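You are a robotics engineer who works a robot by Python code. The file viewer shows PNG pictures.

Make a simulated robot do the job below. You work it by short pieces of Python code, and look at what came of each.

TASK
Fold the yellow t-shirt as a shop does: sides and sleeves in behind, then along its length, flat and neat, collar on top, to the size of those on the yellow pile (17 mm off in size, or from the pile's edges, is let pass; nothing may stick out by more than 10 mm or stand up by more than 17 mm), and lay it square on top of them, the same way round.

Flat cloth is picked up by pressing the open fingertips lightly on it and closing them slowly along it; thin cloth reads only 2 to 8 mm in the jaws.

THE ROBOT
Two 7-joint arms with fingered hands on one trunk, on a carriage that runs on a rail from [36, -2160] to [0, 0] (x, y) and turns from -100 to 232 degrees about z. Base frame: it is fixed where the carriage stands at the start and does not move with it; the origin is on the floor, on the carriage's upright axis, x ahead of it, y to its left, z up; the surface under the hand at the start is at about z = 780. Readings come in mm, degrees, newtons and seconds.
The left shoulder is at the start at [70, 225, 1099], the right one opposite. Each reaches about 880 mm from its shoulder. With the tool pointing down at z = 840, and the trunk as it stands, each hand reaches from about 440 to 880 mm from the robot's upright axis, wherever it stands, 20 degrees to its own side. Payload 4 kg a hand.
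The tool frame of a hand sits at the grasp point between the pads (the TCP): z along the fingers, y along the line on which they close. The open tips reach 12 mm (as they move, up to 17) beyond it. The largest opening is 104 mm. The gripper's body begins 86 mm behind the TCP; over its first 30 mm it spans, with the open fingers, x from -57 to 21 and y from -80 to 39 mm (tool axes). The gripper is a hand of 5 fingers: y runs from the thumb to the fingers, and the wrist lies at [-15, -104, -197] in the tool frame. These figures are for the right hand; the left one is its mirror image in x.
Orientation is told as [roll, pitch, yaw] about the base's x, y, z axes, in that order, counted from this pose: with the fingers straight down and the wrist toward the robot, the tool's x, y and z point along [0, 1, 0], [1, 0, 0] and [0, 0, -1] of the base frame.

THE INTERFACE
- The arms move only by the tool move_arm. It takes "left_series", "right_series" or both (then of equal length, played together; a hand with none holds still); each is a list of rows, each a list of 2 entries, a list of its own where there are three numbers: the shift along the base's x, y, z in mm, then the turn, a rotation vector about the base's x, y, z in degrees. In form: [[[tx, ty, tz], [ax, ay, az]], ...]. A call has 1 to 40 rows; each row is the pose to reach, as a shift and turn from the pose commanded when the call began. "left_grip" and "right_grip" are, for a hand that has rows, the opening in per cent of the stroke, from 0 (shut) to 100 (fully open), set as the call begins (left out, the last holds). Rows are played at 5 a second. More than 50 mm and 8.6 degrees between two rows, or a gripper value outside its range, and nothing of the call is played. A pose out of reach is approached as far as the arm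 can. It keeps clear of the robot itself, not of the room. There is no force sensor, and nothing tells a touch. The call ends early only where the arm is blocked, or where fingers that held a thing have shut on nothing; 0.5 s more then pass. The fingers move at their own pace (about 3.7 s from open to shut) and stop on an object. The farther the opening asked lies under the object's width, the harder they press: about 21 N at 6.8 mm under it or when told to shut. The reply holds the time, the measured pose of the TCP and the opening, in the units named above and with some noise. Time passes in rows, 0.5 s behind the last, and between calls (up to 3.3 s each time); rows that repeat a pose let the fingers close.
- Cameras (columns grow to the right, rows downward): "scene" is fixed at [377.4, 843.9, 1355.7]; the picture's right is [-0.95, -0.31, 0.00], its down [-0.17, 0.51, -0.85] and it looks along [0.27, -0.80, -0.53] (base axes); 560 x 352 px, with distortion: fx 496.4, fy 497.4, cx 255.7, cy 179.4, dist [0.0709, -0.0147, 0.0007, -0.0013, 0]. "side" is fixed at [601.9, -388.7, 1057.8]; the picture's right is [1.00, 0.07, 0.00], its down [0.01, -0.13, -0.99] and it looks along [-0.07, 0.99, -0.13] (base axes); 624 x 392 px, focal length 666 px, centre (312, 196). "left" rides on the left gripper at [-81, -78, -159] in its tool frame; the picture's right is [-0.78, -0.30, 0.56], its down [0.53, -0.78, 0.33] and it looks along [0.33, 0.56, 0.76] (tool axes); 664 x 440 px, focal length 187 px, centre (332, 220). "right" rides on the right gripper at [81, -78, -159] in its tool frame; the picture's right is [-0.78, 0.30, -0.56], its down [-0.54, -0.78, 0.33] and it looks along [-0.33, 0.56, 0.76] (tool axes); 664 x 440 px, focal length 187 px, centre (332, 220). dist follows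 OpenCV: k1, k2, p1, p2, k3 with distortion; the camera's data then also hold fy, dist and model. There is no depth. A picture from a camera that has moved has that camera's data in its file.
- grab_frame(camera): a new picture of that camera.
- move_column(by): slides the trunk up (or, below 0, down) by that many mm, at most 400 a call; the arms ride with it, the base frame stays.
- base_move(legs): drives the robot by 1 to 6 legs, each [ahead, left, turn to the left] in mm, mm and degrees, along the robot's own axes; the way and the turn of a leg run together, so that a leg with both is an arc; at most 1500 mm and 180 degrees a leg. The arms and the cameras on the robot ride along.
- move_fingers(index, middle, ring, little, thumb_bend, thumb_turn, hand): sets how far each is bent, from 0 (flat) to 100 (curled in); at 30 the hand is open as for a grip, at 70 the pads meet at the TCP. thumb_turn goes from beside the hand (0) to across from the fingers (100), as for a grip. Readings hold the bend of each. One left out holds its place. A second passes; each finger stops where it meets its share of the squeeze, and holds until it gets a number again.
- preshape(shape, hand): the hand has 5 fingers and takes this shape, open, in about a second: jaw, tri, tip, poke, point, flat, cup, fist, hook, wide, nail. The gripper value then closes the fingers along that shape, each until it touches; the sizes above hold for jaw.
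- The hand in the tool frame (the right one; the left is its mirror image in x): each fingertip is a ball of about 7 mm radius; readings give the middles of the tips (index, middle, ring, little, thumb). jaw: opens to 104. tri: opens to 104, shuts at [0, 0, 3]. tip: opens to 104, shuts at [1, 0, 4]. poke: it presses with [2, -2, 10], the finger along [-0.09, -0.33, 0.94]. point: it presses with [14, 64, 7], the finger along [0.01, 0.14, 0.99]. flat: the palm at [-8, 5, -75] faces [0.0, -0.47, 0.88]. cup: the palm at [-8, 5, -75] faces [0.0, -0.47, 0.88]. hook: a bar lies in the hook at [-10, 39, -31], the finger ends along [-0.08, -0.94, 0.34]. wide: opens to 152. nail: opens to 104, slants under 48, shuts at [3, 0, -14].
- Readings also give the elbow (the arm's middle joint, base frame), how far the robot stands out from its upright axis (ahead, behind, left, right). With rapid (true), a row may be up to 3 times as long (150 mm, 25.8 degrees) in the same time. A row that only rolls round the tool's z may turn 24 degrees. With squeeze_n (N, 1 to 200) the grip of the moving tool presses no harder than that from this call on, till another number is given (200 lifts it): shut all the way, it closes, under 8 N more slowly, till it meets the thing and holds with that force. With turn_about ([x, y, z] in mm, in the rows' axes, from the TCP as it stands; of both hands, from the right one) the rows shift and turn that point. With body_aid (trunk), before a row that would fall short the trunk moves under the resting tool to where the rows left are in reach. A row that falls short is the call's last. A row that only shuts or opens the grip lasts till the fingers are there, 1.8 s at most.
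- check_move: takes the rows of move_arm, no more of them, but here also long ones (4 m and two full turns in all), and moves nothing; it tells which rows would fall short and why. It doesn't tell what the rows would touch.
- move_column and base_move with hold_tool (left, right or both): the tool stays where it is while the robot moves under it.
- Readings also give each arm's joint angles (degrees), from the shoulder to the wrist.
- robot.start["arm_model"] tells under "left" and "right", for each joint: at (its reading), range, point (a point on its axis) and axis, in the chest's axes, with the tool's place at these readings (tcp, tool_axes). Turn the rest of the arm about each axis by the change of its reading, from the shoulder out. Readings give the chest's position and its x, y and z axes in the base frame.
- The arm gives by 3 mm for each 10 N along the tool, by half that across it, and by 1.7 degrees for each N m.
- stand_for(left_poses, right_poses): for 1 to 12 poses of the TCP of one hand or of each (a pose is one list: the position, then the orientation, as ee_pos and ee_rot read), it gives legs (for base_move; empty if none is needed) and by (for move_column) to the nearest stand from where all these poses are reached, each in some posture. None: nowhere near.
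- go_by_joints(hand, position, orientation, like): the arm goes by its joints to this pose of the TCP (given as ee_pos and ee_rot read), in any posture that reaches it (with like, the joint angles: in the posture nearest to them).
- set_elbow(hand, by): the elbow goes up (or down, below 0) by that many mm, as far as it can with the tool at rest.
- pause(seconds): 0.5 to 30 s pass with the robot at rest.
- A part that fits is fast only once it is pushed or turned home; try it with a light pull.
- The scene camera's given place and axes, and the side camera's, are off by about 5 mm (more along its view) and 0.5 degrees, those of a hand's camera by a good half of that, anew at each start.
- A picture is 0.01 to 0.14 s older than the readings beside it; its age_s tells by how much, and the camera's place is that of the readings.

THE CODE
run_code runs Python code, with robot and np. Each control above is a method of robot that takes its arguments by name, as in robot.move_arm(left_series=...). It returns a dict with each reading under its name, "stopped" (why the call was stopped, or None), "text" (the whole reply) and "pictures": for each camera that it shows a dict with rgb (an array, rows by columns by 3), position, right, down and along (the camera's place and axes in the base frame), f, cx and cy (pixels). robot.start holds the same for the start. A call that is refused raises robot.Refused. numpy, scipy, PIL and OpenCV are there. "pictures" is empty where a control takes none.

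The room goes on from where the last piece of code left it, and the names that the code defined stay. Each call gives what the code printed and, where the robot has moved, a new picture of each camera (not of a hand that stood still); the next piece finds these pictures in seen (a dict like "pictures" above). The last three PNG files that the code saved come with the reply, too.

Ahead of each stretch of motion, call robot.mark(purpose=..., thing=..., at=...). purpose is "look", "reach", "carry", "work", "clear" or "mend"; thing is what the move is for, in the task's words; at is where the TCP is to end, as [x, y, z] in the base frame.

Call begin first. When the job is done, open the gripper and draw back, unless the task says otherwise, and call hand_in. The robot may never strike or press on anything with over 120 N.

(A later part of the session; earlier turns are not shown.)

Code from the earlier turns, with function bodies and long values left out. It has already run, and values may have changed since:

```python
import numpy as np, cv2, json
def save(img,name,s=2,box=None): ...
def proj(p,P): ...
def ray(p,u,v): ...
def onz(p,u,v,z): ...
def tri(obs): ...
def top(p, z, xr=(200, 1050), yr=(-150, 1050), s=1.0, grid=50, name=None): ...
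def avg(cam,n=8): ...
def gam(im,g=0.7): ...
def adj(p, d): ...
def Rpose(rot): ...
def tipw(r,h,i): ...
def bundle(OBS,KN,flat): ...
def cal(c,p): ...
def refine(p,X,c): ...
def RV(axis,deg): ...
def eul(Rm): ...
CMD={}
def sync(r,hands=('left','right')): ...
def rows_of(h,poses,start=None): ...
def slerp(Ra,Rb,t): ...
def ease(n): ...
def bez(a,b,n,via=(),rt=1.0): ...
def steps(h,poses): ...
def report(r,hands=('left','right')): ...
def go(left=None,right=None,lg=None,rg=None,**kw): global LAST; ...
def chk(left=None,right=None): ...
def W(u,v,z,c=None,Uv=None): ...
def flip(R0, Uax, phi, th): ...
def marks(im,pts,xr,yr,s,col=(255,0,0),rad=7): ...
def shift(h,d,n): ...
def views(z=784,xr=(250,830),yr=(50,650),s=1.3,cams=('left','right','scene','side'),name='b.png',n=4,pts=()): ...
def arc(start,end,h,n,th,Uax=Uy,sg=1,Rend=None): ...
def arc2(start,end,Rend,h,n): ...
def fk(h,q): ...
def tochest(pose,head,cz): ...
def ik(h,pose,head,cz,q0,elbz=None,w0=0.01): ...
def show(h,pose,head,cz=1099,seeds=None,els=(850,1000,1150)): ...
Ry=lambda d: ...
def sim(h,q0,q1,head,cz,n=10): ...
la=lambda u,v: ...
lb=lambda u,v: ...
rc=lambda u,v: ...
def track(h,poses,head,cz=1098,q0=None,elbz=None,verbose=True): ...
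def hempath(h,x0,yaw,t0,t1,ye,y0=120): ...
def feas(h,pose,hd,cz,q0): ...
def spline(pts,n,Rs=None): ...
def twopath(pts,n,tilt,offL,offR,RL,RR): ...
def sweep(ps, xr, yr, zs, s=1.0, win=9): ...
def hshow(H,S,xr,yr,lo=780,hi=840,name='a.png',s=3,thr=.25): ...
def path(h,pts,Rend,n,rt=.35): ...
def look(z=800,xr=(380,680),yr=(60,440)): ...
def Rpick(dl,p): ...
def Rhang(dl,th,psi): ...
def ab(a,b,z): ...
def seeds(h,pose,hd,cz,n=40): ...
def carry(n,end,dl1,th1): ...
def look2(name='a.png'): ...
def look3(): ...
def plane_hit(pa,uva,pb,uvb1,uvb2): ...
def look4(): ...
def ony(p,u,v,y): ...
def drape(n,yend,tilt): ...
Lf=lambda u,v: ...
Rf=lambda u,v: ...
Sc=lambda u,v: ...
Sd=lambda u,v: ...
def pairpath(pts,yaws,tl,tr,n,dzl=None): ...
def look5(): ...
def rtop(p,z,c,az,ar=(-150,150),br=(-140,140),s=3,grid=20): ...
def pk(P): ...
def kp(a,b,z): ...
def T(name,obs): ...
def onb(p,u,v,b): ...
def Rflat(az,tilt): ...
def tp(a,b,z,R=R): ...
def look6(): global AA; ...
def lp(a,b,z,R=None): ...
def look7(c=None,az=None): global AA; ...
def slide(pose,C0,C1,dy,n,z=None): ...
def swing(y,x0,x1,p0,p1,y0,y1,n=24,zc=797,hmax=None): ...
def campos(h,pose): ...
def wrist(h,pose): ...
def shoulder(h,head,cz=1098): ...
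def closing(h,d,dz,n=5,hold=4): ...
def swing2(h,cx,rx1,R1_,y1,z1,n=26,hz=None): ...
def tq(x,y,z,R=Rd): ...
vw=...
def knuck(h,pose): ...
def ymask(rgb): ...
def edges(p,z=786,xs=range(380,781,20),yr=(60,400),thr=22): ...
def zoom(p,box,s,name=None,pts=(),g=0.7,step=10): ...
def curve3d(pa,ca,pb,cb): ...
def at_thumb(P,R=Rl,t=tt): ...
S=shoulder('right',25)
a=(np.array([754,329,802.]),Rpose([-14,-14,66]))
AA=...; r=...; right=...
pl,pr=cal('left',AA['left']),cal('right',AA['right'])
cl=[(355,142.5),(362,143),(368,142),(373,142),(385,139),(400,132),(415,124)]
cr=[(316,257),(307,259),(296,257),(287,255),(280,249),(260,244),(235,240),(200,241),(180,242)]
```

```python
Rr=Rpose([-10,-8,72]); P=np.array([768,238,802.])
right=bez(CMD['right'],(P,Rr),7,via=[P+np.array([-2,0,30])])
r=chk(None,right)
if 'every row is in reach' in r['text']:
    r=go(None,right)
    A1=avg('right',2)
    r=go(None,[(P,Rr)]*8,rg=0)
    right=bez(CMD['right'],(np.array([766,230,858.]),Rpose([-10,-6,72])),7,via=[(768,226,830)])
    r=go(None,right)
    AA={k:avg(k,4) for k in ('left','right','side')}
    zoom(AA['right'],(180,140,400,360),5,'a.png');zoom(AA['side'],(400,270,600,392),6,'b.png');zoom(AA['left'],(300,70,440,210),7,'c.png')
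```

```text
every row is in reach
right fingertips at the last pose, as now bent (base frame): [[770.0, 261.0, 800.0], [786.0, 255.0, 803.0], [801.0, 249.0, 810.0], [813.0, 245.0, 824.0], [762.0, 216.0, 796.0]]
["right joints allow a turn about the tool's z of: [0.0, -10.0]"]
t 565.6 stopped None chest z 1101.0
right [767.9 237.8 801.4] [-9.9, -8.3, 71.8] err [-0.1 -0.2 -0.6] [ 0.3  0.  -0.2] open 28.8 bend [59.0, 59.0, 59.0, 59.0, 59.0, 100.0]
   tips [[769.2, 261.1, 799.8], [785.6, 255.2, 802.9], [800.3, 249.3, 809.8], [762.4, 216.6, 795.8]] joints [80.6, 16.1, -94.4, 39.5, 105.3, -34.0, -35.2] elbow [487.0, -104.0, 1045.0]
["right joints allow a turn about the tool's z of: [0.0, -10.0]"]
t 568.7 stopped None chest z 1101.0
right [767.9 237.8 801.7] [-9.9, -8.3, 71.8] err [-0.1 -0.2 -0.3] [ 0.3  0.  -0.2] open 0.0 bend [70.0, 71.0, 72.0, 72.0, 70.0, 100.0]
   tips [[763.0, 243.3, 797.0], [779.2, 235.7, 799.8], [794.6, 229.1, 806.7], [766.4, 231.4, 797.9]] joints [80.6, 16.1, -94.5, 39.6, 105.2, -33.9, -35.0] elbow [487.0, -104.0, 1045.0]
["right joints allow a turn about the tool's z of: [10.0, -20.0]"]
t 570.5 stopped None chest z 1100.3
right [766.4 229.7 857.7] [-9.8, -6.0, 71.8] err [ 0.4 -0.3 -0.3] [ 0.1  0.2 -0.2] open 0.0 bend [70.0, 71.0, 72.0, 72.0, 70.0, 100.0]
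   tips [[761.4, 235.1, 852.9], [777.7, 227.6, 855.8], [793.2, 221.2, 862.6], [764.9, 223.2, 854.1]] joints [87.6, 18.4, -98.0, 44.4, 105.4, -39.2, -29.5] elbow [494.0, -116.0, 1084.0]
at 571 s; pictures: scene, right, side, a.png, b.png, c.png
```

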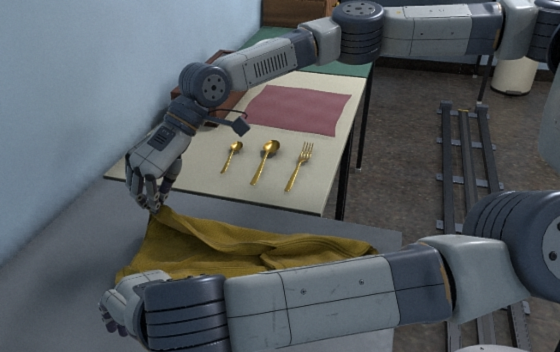

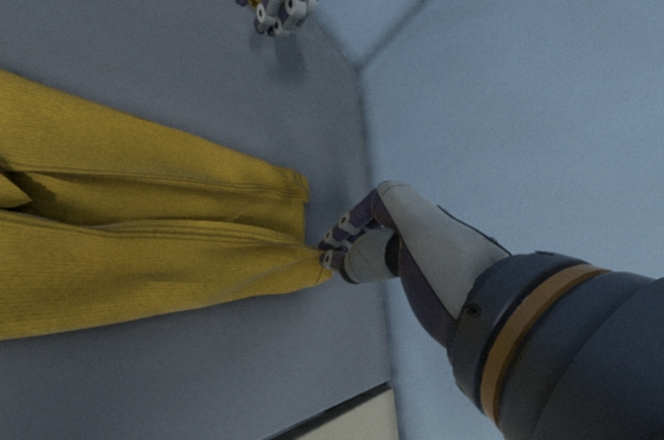

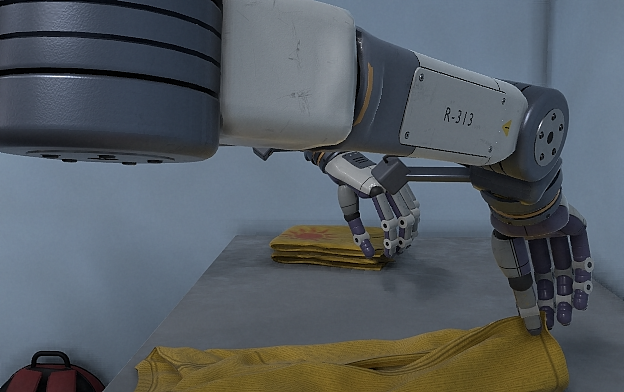

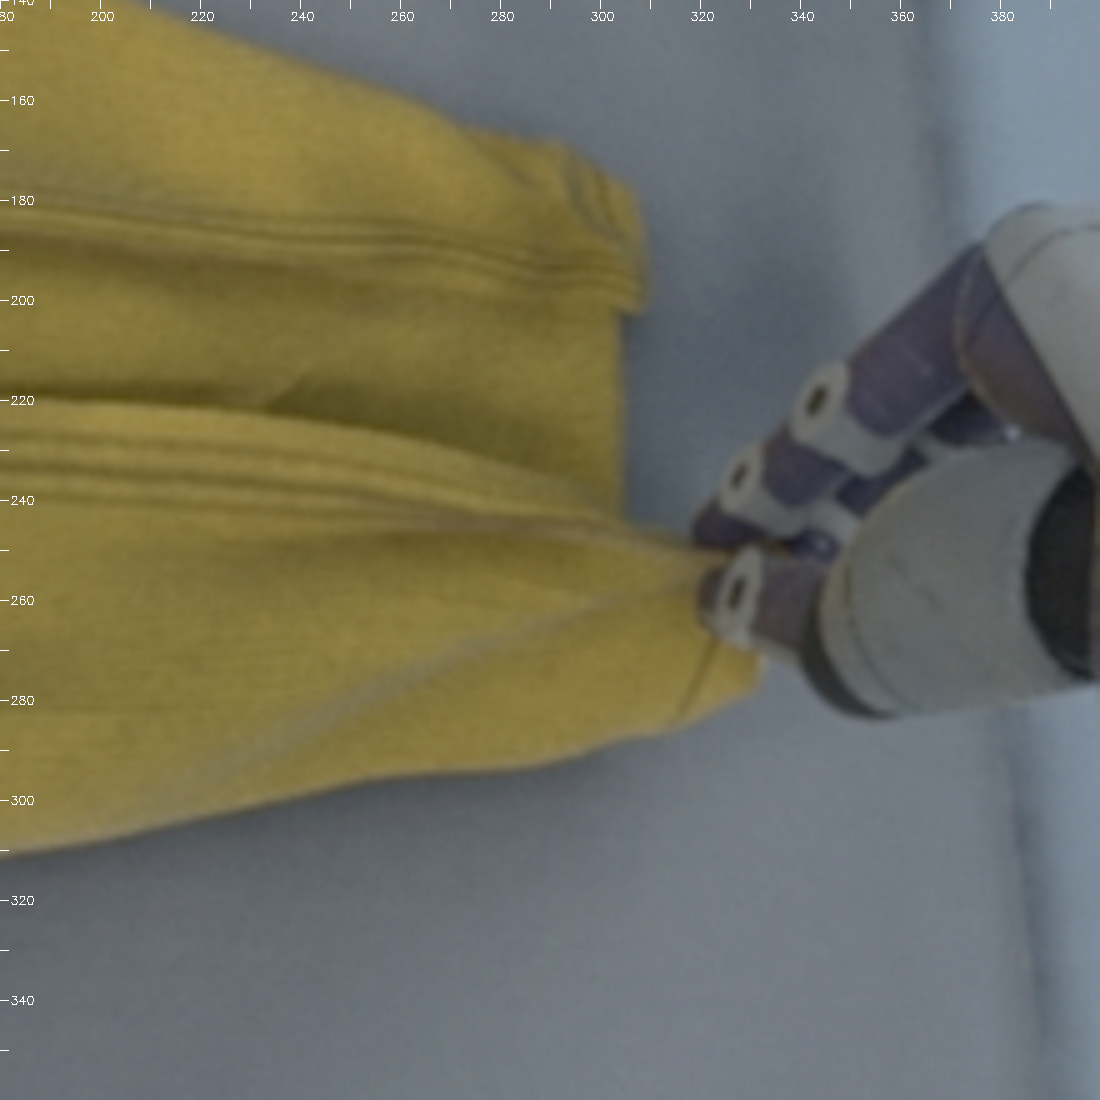

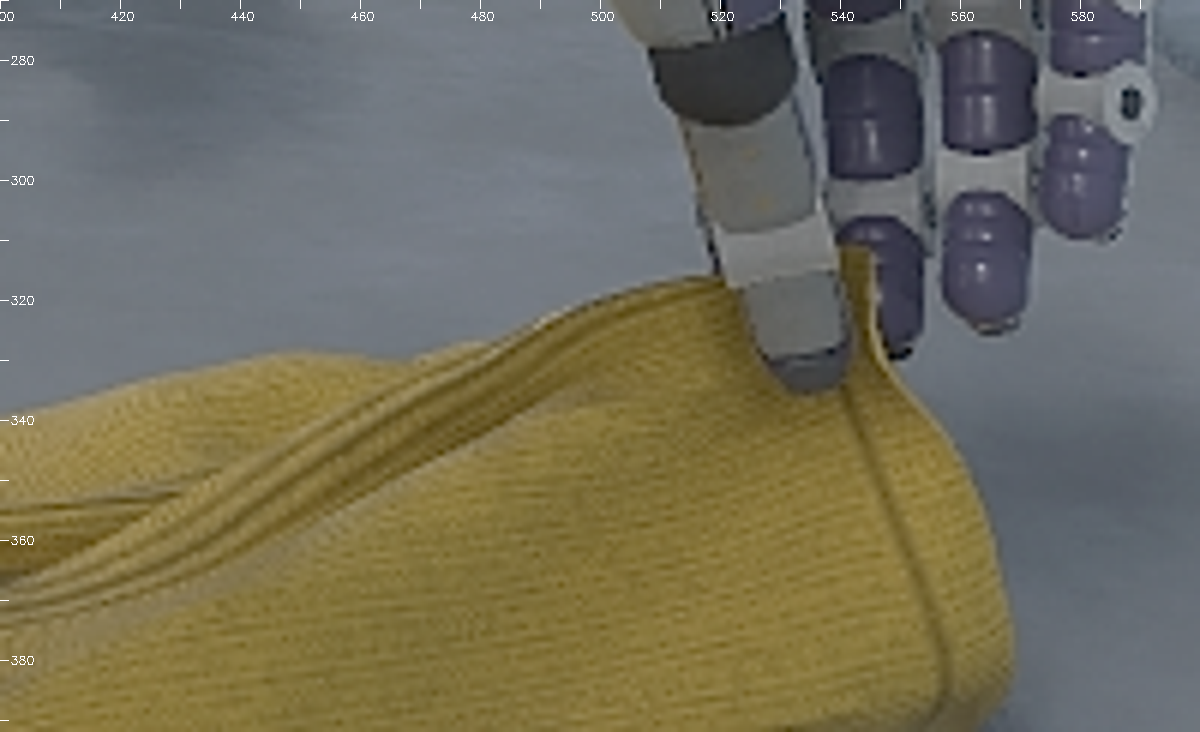

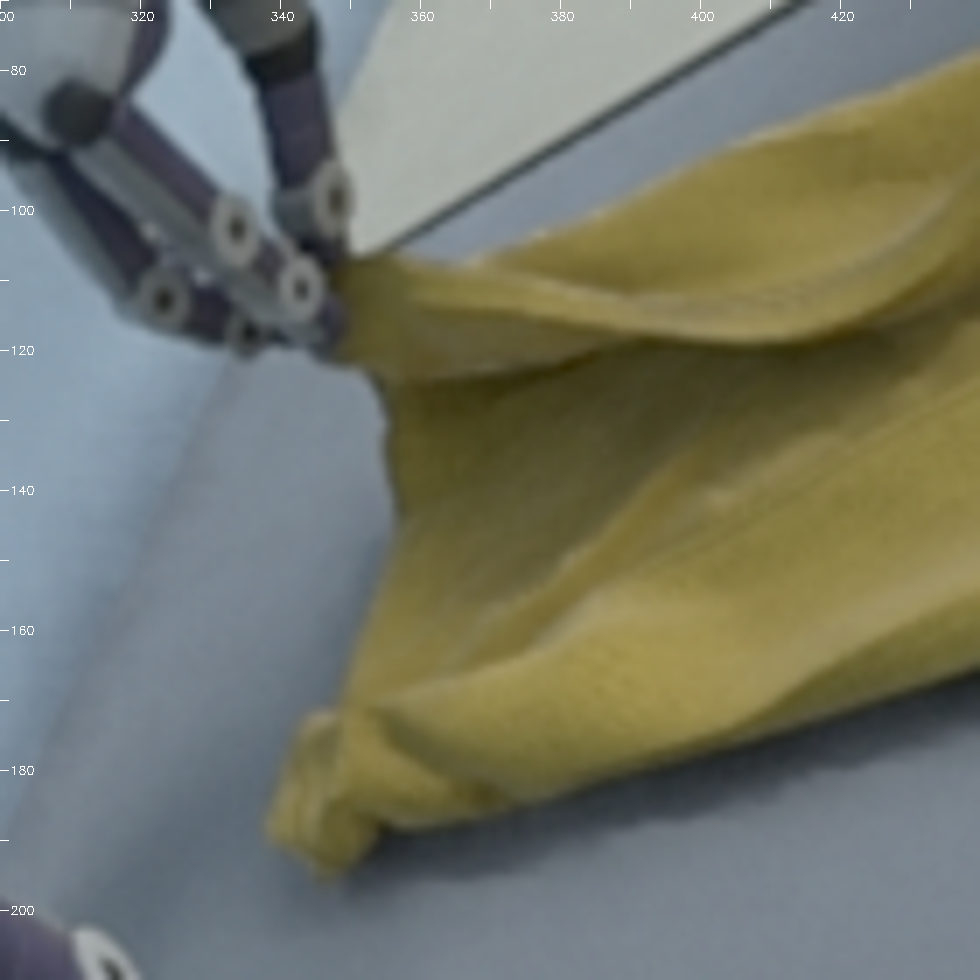

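```python
E=(np.array([760,280,803.]),Rpose([-13,0,68]))
print(round(np.linalg.norm(wrist('right',E)-S)))
right=bez(CMD['right'],E,8,via=[(763,272,850)])
r=chk(None,right)
if 'every row is in reach' in r['text']:
    r=go(None,right)
    AA={k:avg(k,4) for k in ('left','right','side')}
    zoom(AA['right'],(180,140,400,360),5,'a.png');vw(786,(450,820),(100,420),2.2,('left','right'),'b.png');zoom(AA['left'],(320,90,440,210),8,'c.png')
```

```text
658
every row is in reach
right fingertips at the last pose, as now bent (base frame): [[756.0, 285.0, 797.0], [772.0, 277.0, 801.0], [785.0, 270.0, 809.0], [797.0, 267.0, 824.0], [758.0, 272.0, 800.0]]
["right joints allow a turn about the tool's z of: [0.0, 0.0]"]
t 572.5 stopped None chest z 1100.3
right [759.7 279.9 802.8] [-13.2, -0.2, 68.1] err [-0.3 -0.1 -0.2] [ 0.1 -0.3  0.1] open 0.0 bend [70.0, 71.0, 72.0, 72.0, 70.0, 100.0]
   tips [[755.2, 285.0, 797.3], [770.9, 276.8, 801.4], [785.7, 270.3, 809.3], [757.8, 273.1, 800.0]] joints [82.5, 0.6, -99.0, 21.0, 101.4, -40.8, -29.9] elbow [457.0, -17.0, 1053.0]
at 573 s; pictures: scene, right, side, a.png, b.png, c.png
```

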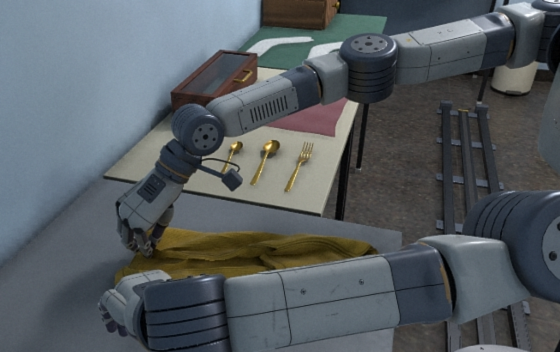

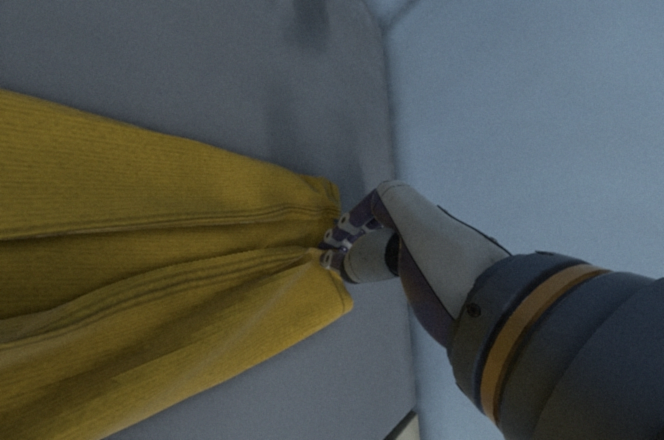

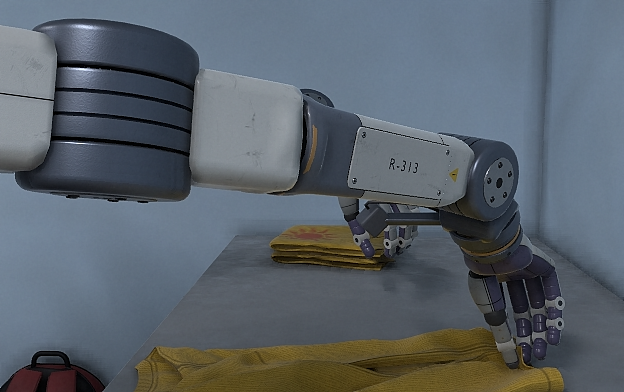

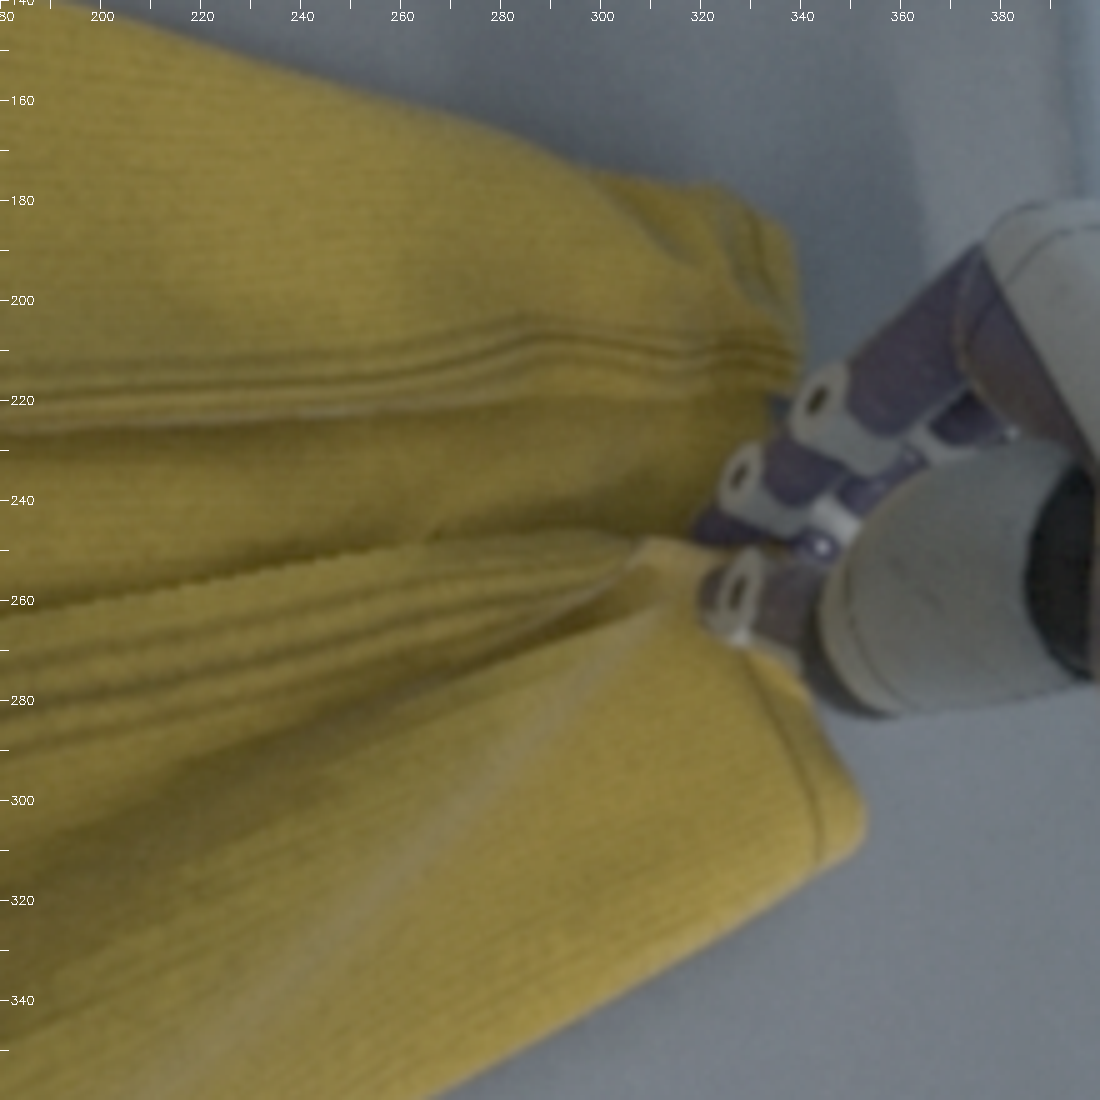

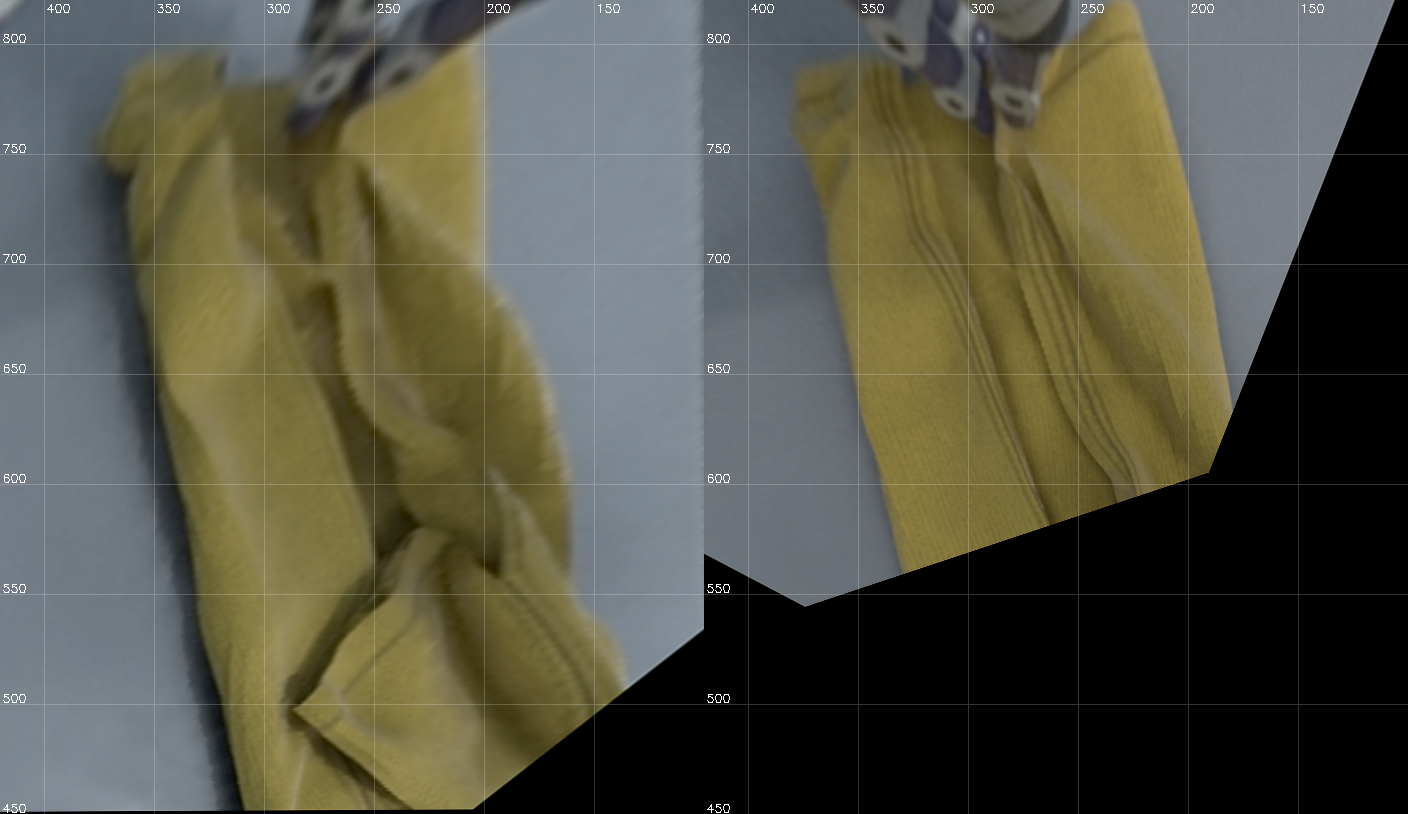

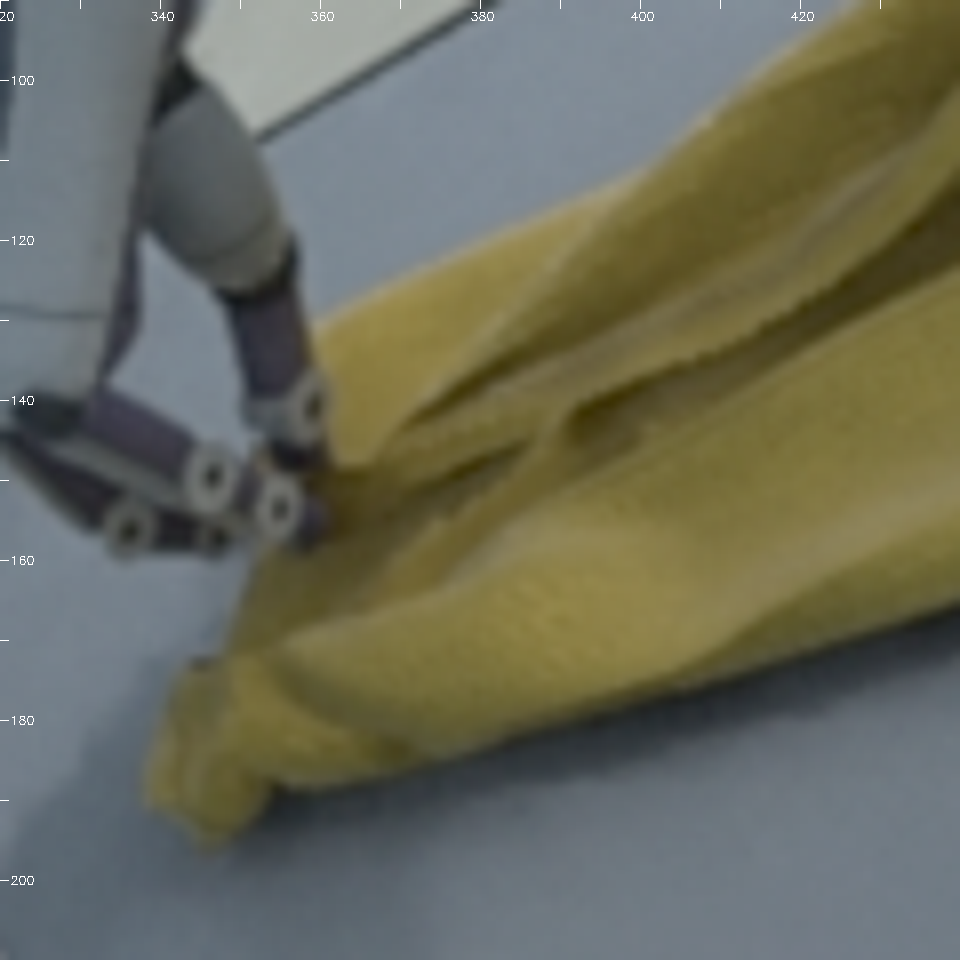

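```python
p,R=CMD['right']
a=(np.array([764,300,806.]),Rpose([-14,-16,66]))
right=bez((p,R),a,5)+bez(a,(np.array([665,130,885.]),Rpose([-2,-16,35])),14,via=[(762,304,860),(720,200,900)])
left=[CMD['left']]*6+bez(CMD['left'],(np.array([545,300,852.]),Rpose([6,-26,-72])),13,via=[(590,400,880)])
for a_,b in zip(left,right):
    print(a_[0].round(),b[0].round(),np.linalg.norm(knuck('left',a_)[:,None]-knuck('right',b)[None],axis=2).min().round(),np.linalg.norm(campos('right',b)-knuck('left',a_),axis=1).min().round(),np.linalg.norm(campos('right',b)-campos('left',a_)).round())
r=chk(left,right)
dmin=min(np.linalg.norm(campos('right',b)-knuck('left',a),axis=1).min() for a,b in zip(left,right))
if 'every row is in reach' in r['text'] and dmin>70:
    robot.mark(purpose='mend',thing='right sleeve of the yellow t-shirt',at=[545,255,805])
    r=go(left,right,rg=26,lg=40)
    AA={k:avg(k,8) for k in ('left','right','side','scene')}
    vw(786,(320,820),(80,420),2,('left','right'),'b.png')
    im=np.concatenate([gam(AA['left']['rgb']),gam(AA['right']['rgb'])],0)
    save(im,'a.png',s=1.6)
```

```text
[630. 494. 868.] [761. 283. 803.] 160.0 200.0 294.0
[630. 494. 868.] [762. 288. 804.] 159.0 202.0 295.0
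[630. 494. 868.] [762. 292. 805.] 158.0 204.0 296.0
[630. 494. 868.] [763. 297. 806.] 157.0 206.0 297.0
[630. 494. 868.] [764. 300. 806.] 157.0 207.0 298.0
[630. 494. 868.] [764. 300. 813.] 157.0 204.0 294.0
[626. 486. 869.] [762. 298. 822.] 155.0 193.0 287.0
[621. 474. 870.] [760. 294. 832.] 154.0 182.0 282.0
[615. 460. 871.] [756. 286. 842.] 152.0 173.0 277.0
[608. 444. 871.] [750. 275. 853.] 152.0 166.0 275.0
[601. 426. 871.] [743. 260. 863.] 153.0 161.0 275.0
[593. 408. 871.] [734. 243. 871.] 154.0 159.0 276.0
[585. 389. 869.] [724. 224. 878.] 156.0 160.0 279.0
[577. 371. 867.] [713. 204. 884.] 156.0 161.0 282.0
[569. 353. 864.] [702. 185. 887.] 157.0 163.0 286.0
[561. 336. 861.] [691. 167. 888.] 157.0 165.0 289.0
[555. 322. 858.] [681. 152. 888.] 157.0 166.0 291.0
[549. 309. 855.] [672. 139. 887.] 157.0 166.0 293.0
[545. 300. 852.] [665. 130. 885.] 156.0 166.0 293.0
every row is in reach
left fingertips at the last pose, as now bent (base frame): [[546.0, 278.0, 857.0], [562.0, 283.0, 859.0], [577.0, 290.0, 864.0], [588.0, 299.0, 878.0], [539.0, 318.0, 839.0]]
right fingertips at the last pose, as now bent (base frame): [[664.0, 138.0, 882.0], [674.0, 122.0, 882.0], [681.0, 107.0, 886.0], [688.0, 94.0, 898.0], [660.0, 126.0, 880.0]]
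["left joints allow a turn about the tool's z of: [100.0, -160.0]", "right joints allow a turn about the tool's z of: [140.0, -30.0]"]
t 576.8 stopped None chest z 1100.5
left [545.5 299.1 852.3] [6.0, -26.1, -72.1] err [ 0.5 -0.9  0.3] [-0.1 -0.  -0.1] open 40.2 bend [54.0, 54.0, 54.0, 54.0, 55.0, 100.0]
   tips [[548.7, 272.2, 859.8], [564.3, 277.1, 862.7], [579.1, 284.3, 867.6], [538.6, 323.0, 836.1]] joints [51.2, 15.6, -28.3, 64.6, 92.4, -83.6, -73.5] elbow [177.0, 422.0, 908.0]
right [665.5 129.8 885.3] [-2.0, -16.2, 35.0] err [ 0.5 -0.2  0.3] [ 0.1 -0.2 -0. ] open 27.5 bend [60.0, 60.0, 59.0, 59.0, 59.0, 100.0]
   tips [[679.2, 147.3, 887.2], [689.3, 133.5, 887.8], [698.1, 118.4, 891.9], [649.4, 118.1, 876.3]] joints [97.6, 44.4, -109.4, 103.5, 38.0, -49.2, 74.9] elbow [484.0, -270.0, 1128.0]
at 577 s; pictures: scene, right, left, side, b.png, a.png
```

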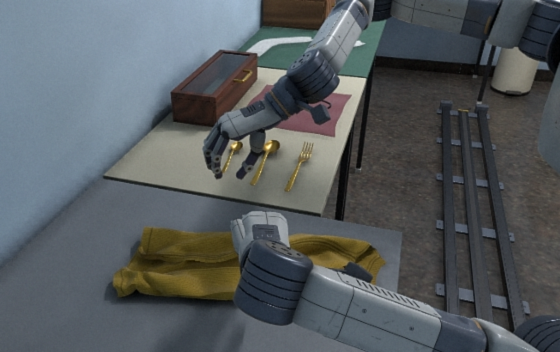

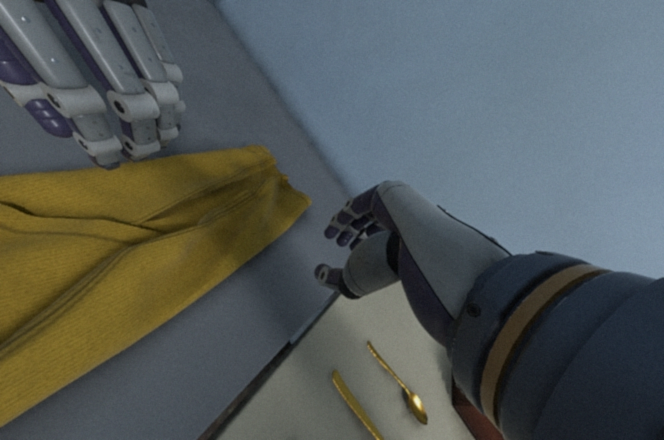

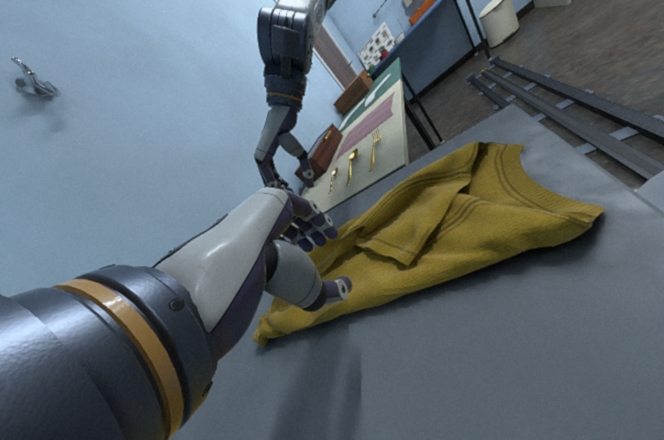

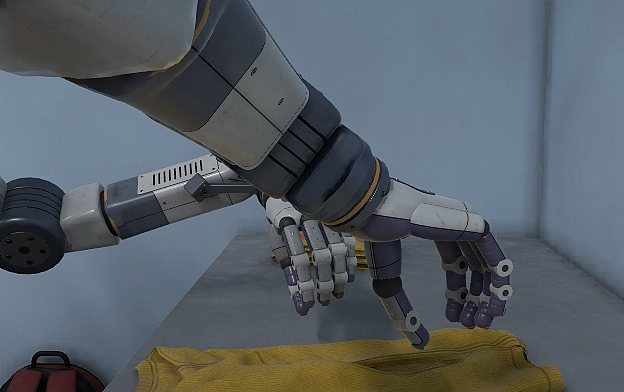

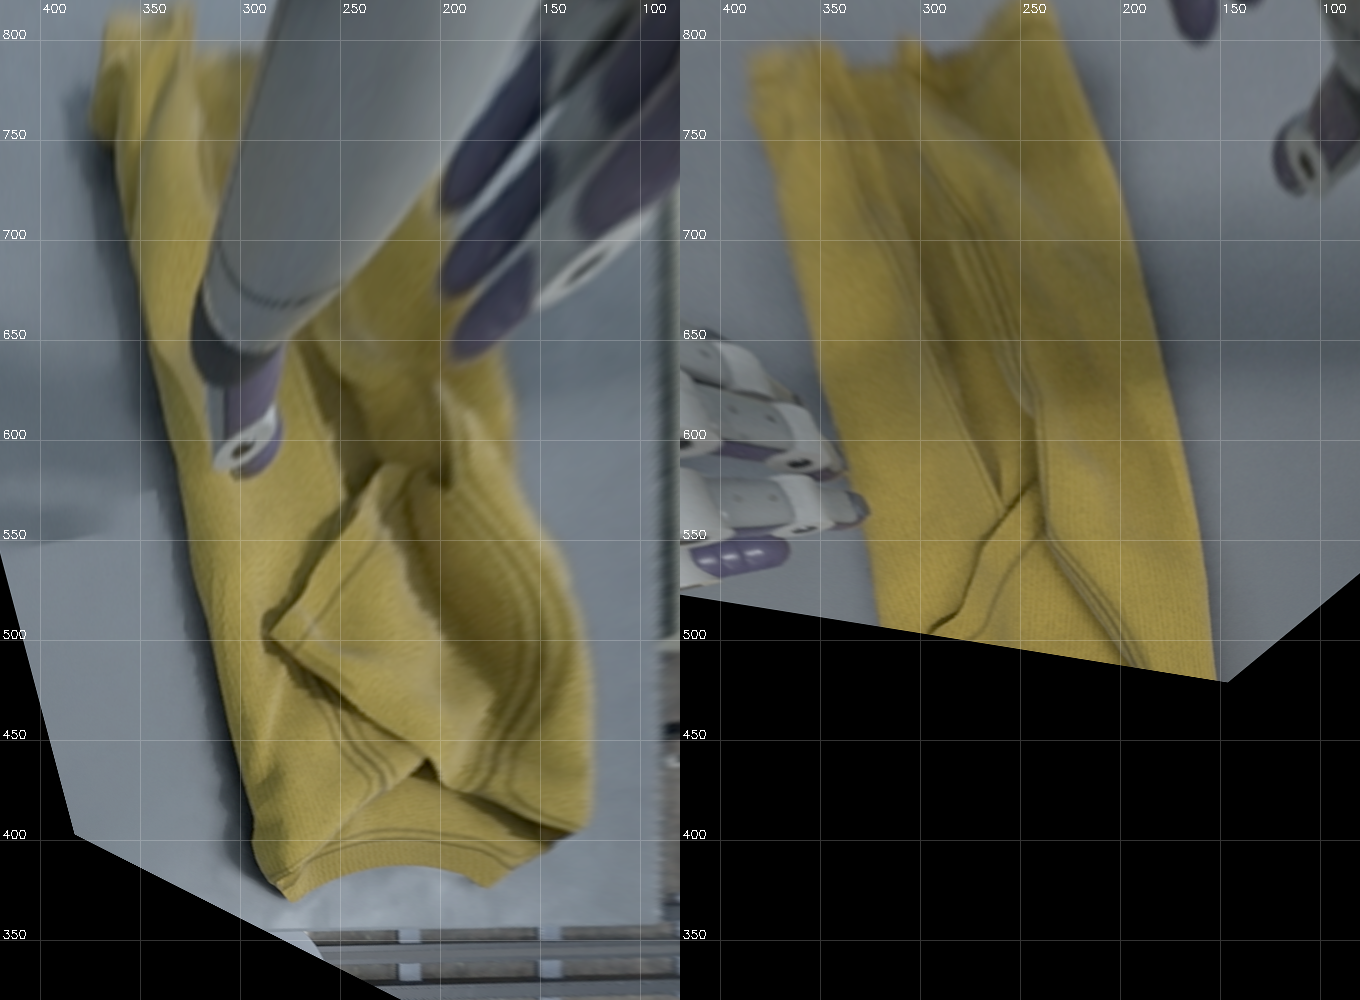

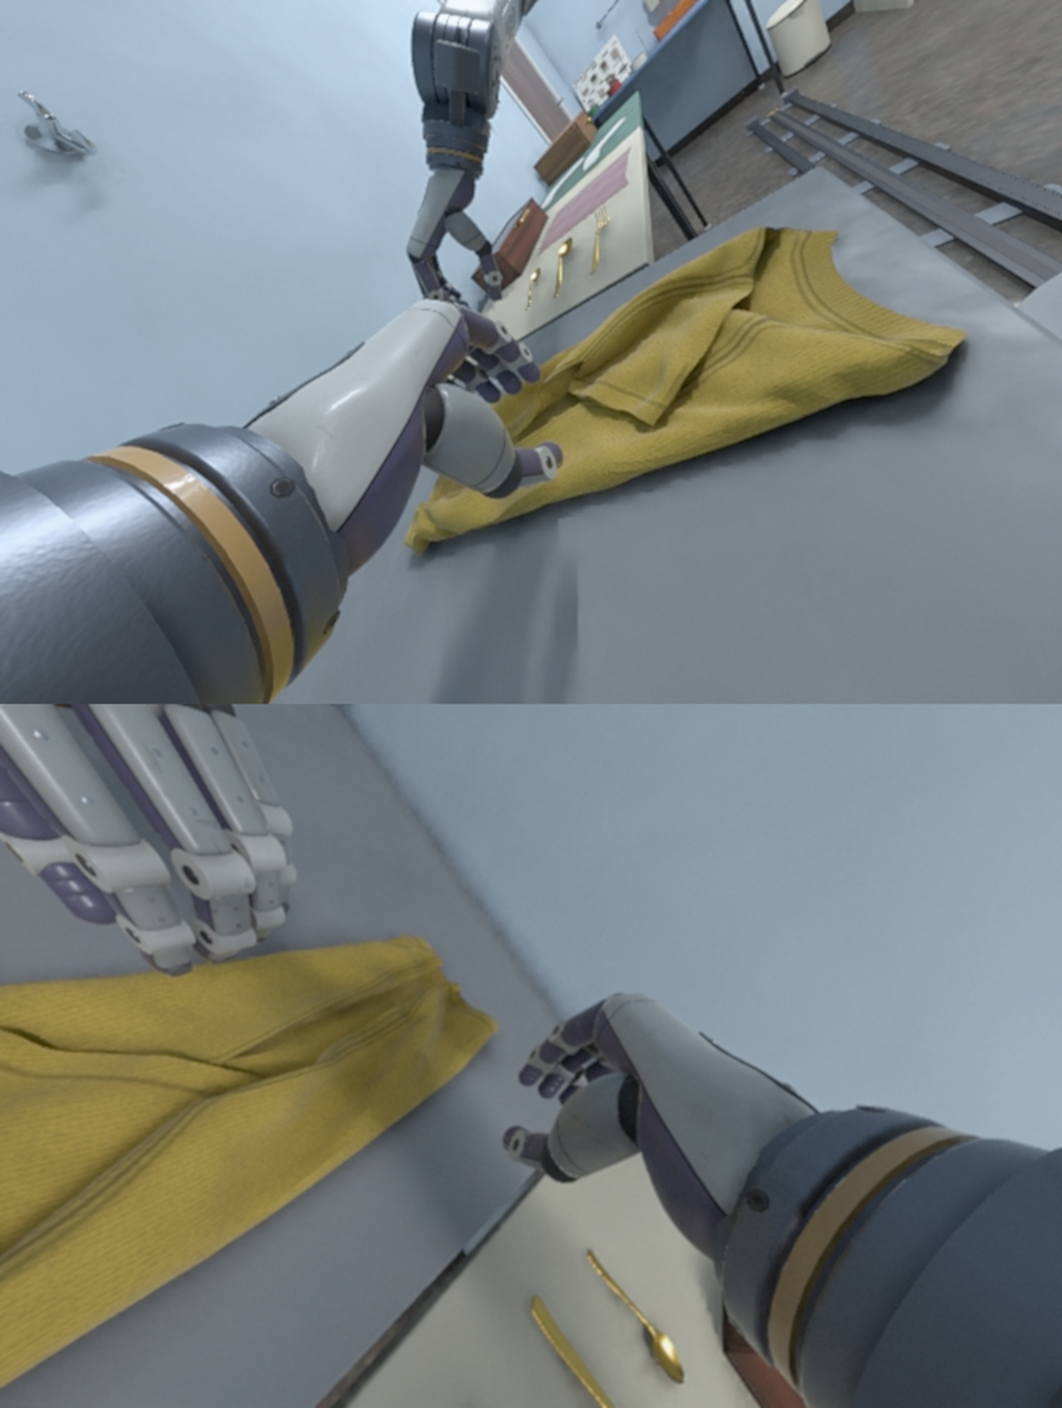

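```python
zoom(AA['left'],(330,170,490,300),8,'a.png');zoom(AA['right'],(0,170,200,310),6,'b.png');
```

```text
at 577 s; pictures: a.png, b.png
```

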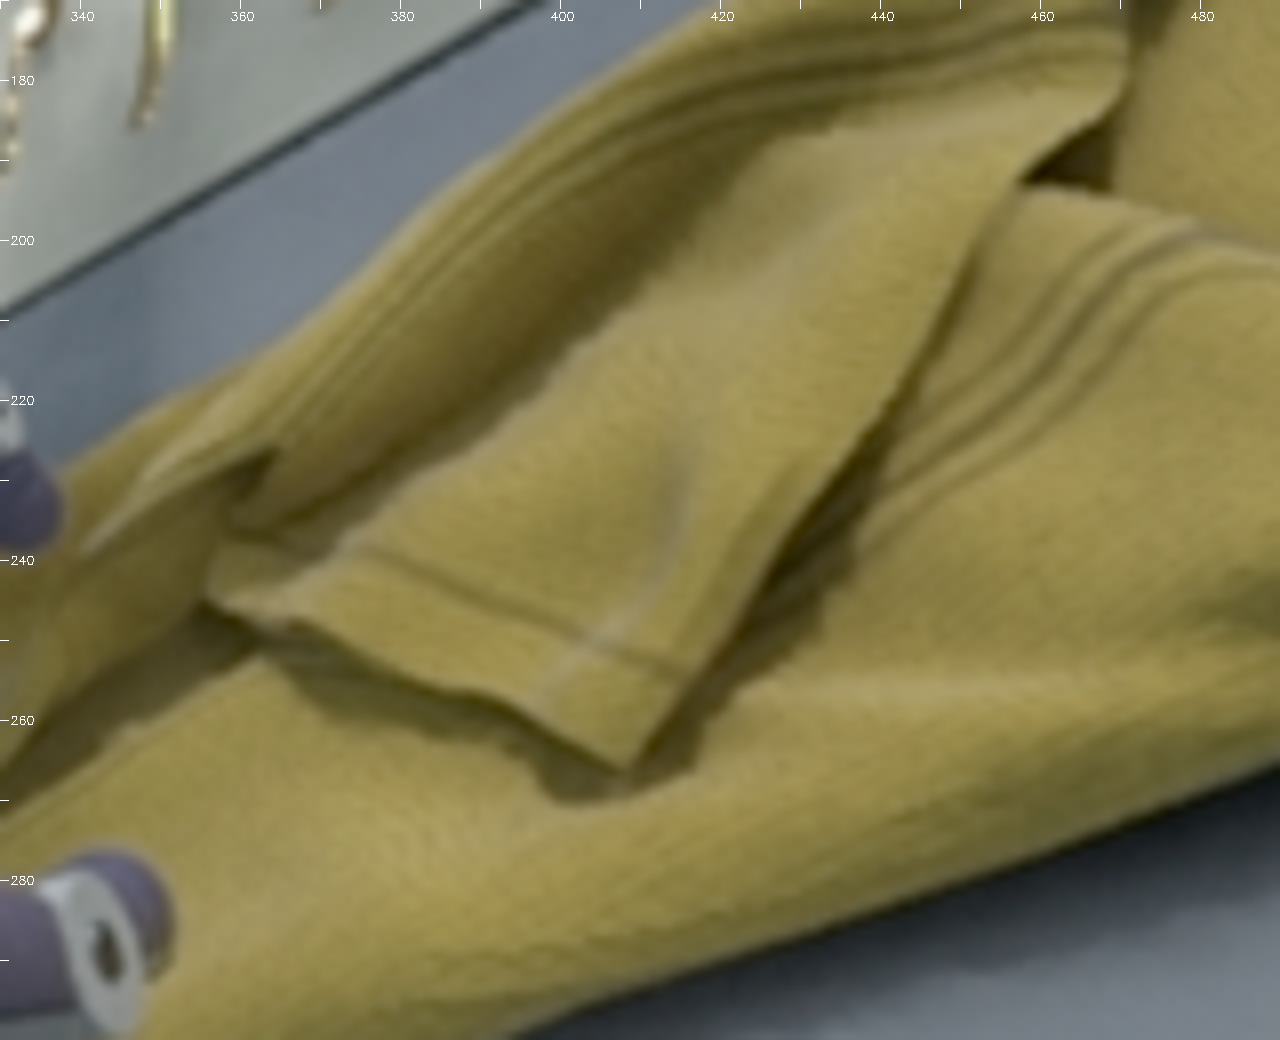

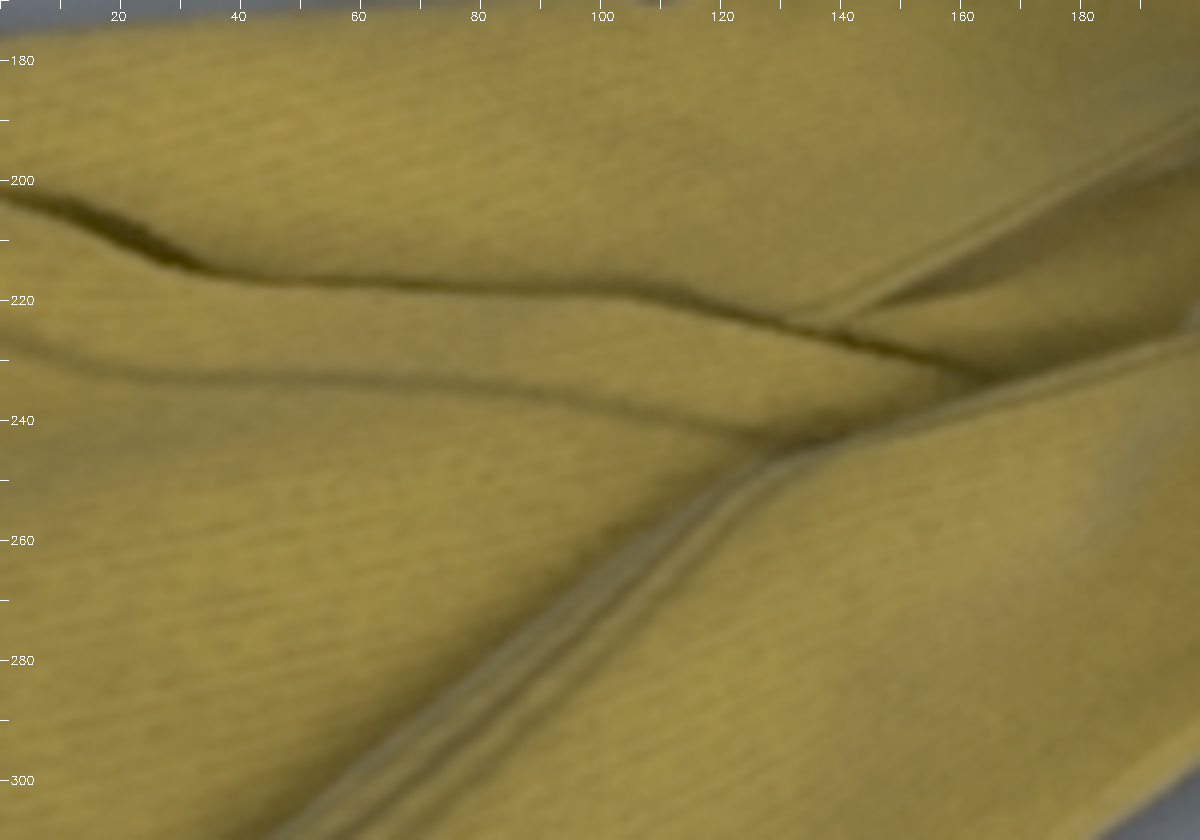

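```python
pl,pr=cal('left',AA['left']),cal('right',AA['right'])
cl=[(357,245),(366,247),(374,251),(383,256),(392,257),(400,262)]
cr=[(170,236),(160,233),(130,225),(108,220),(70,218.5),(40,217.5),(25,214),(2,204)]
for e,P in curve3d(pl,cl,pr,cr): print(round(e,1),P.round())
print('stitch')
cl=[(368,238),(377,239),(390,245),(402,249)]
cr=[(135,244),(122,242),(90,236),(60,233),(20,232),(2,226)]
for e,P in curve3d(pl,cl,pr,cr): print(round(e,1),P.round())
print('left flap edge')
cl=[(361,252),(350,259),(335,268)]
cr=[(135,224),(145,220),(165,209),(185,198),(200,190)]
for e,P in curve3d(pl,cl,pr,cr): print(round(e,1),P.round())
print('armhole')
cl=[(364,226),(375,211),(390,196),(405,186)]
cr=[(135,243),(125,247),(110,260),(80,284),(50,308),(20,335),(0,352)]
for e,P in curve3d(pl,cl,pr,cr): print(round(e,1),P.round())
```

```text
0.0 [578. 234. 793.]
0.0 [552. 251. 800.]
0.1 [540. 260. 798.]
0.0 [530. 267. 793.]
0.0 [517. 271. 793.]
0.0 [508. 279. 791.]
stitch
2.1 [554. 232. 796.]
0.0 [537. 242. 799.]
0.0 [519. 255. 795.]
0.0 [506. 263. 791.]
left flap edge
0.0 [564. 252. 796.]
0.0 [582. 260. 797.]
0.0 [606. 270. 800.]
armhole
0.0 [550. 224. 813.]
0.0 [529. 210. 818.]
0.1 [507. 194. 818.]
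1.5 [488. 182. 814.]
at 577 s; pictures: none, as the robot has not moved
```

```python
Rl=Rpose([4,-5,-76]); P=np.array([539,256,803.])
left=bez(CMD['left'],(P,Rl),8,via=[P+np.array([0,6,32])])
r=chk(left,None)
if 'every row is in reach' in r['text']:
    r=go(left,None,lg=23)
    A1=avg('left',2)
    q=P+np.array([-1,5,0])
    r=go([(P+(q-P)*i/5,Rl) for i in range(1,6)]+[(q,Rl)]*2,None,lg=0)
    r=go(bez(CMD['left'],(np.array([533,270,818.]),Rpose([4,-12,-76])),4),None)
    AA={k:avg(k,4) for k in ('left','right')}
    zoom(A1,(280,170,480,330),6,'c.png');zoom(AA['left'],(280,170,480,330),6,'a.png');zoom(AA['right'],(0,130,240,330),5,'b.png')
```

```text
every row is in reach
left fingertips at the last pose, as now bent (base frame): [[540.0, 228.0, 801.0], [557.0, 231.0, 802.0], [573.0, 235.0, 807.0], [586.0, 237.0, 822.0], [532.0, 283.0, 798.0]]
["left joints allow a turn about the tool's z of: [70.0, -150.0]"]
t 579.0 stopped None chest z 1101.3
left [539.2 256.  803. ] [4.1, -4.9, -75.9] err [0.2 0.  0. ] [ 0.1 -0.1  0.1] open 24.2 bend [61.0, 60.0, 61.0, 61.0, 61.0, 100.0]
   tips [[538.5, 236.1, 800.3], [554.1, 240.0, 801.5], [570.6, 244.3, 806.2], [535.1, 274.6, 798.4]] joints [55.0, 12.4, -43.0, 67.7, 78.9, -84.0, -65.3] elbow [200.0, 407.0, 921.0]
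["left joints allow a turn about the tool's z of: [70.0, -160.0]"]
t 581.0 stopped None chest z 1101.3
left [538.6 260.9 803.3] [4.1, -4.9, -75.9] err [ 0.6 -0.1  0.3] [ 0.1 -0.1  0.1] open 0.0 bend [68.0, 71.0, 72.0, 72.0, 70.0, 100.0]
   tips [[533.5, 253.9, 798.4], [549.0, 262.8, 799.8], [565.8, 267.5, 805.3], [537.1, 266.3, 799.1]] joints [55.1, 12.8, -42.8, 67.5, 79.2, -84.3, -65.8] elbow [199.0, 409.0, 922.0]
["left joints allow a turn about the tool's z of: [100.0, -150.0]"]
t 582.5 stopped None chest z 1101.3
left [533.1 270.2 817.6] [3.8, -12.1, -75.9] err [ 0.1  0.2 -0.4] [-0.1  0.2  0.1] open 0.0 bend [68.0, 72.0, 72.0, 72.0, 70.0, 100.0]
   tips [[527.3, 263.8, 814.6], [545.8, 273.6, 814.9], [560.3, 277.0, 819.5], [535.6, 269.3, 816.0]] joints [53.4, 14.5, -38.3, 67.5, 84.7, -84.9, -68.7] elbow [188.0, 416.0, 916.0]
at 582 s; pictures: scene, left, side, c.png, a.png, b.png
```

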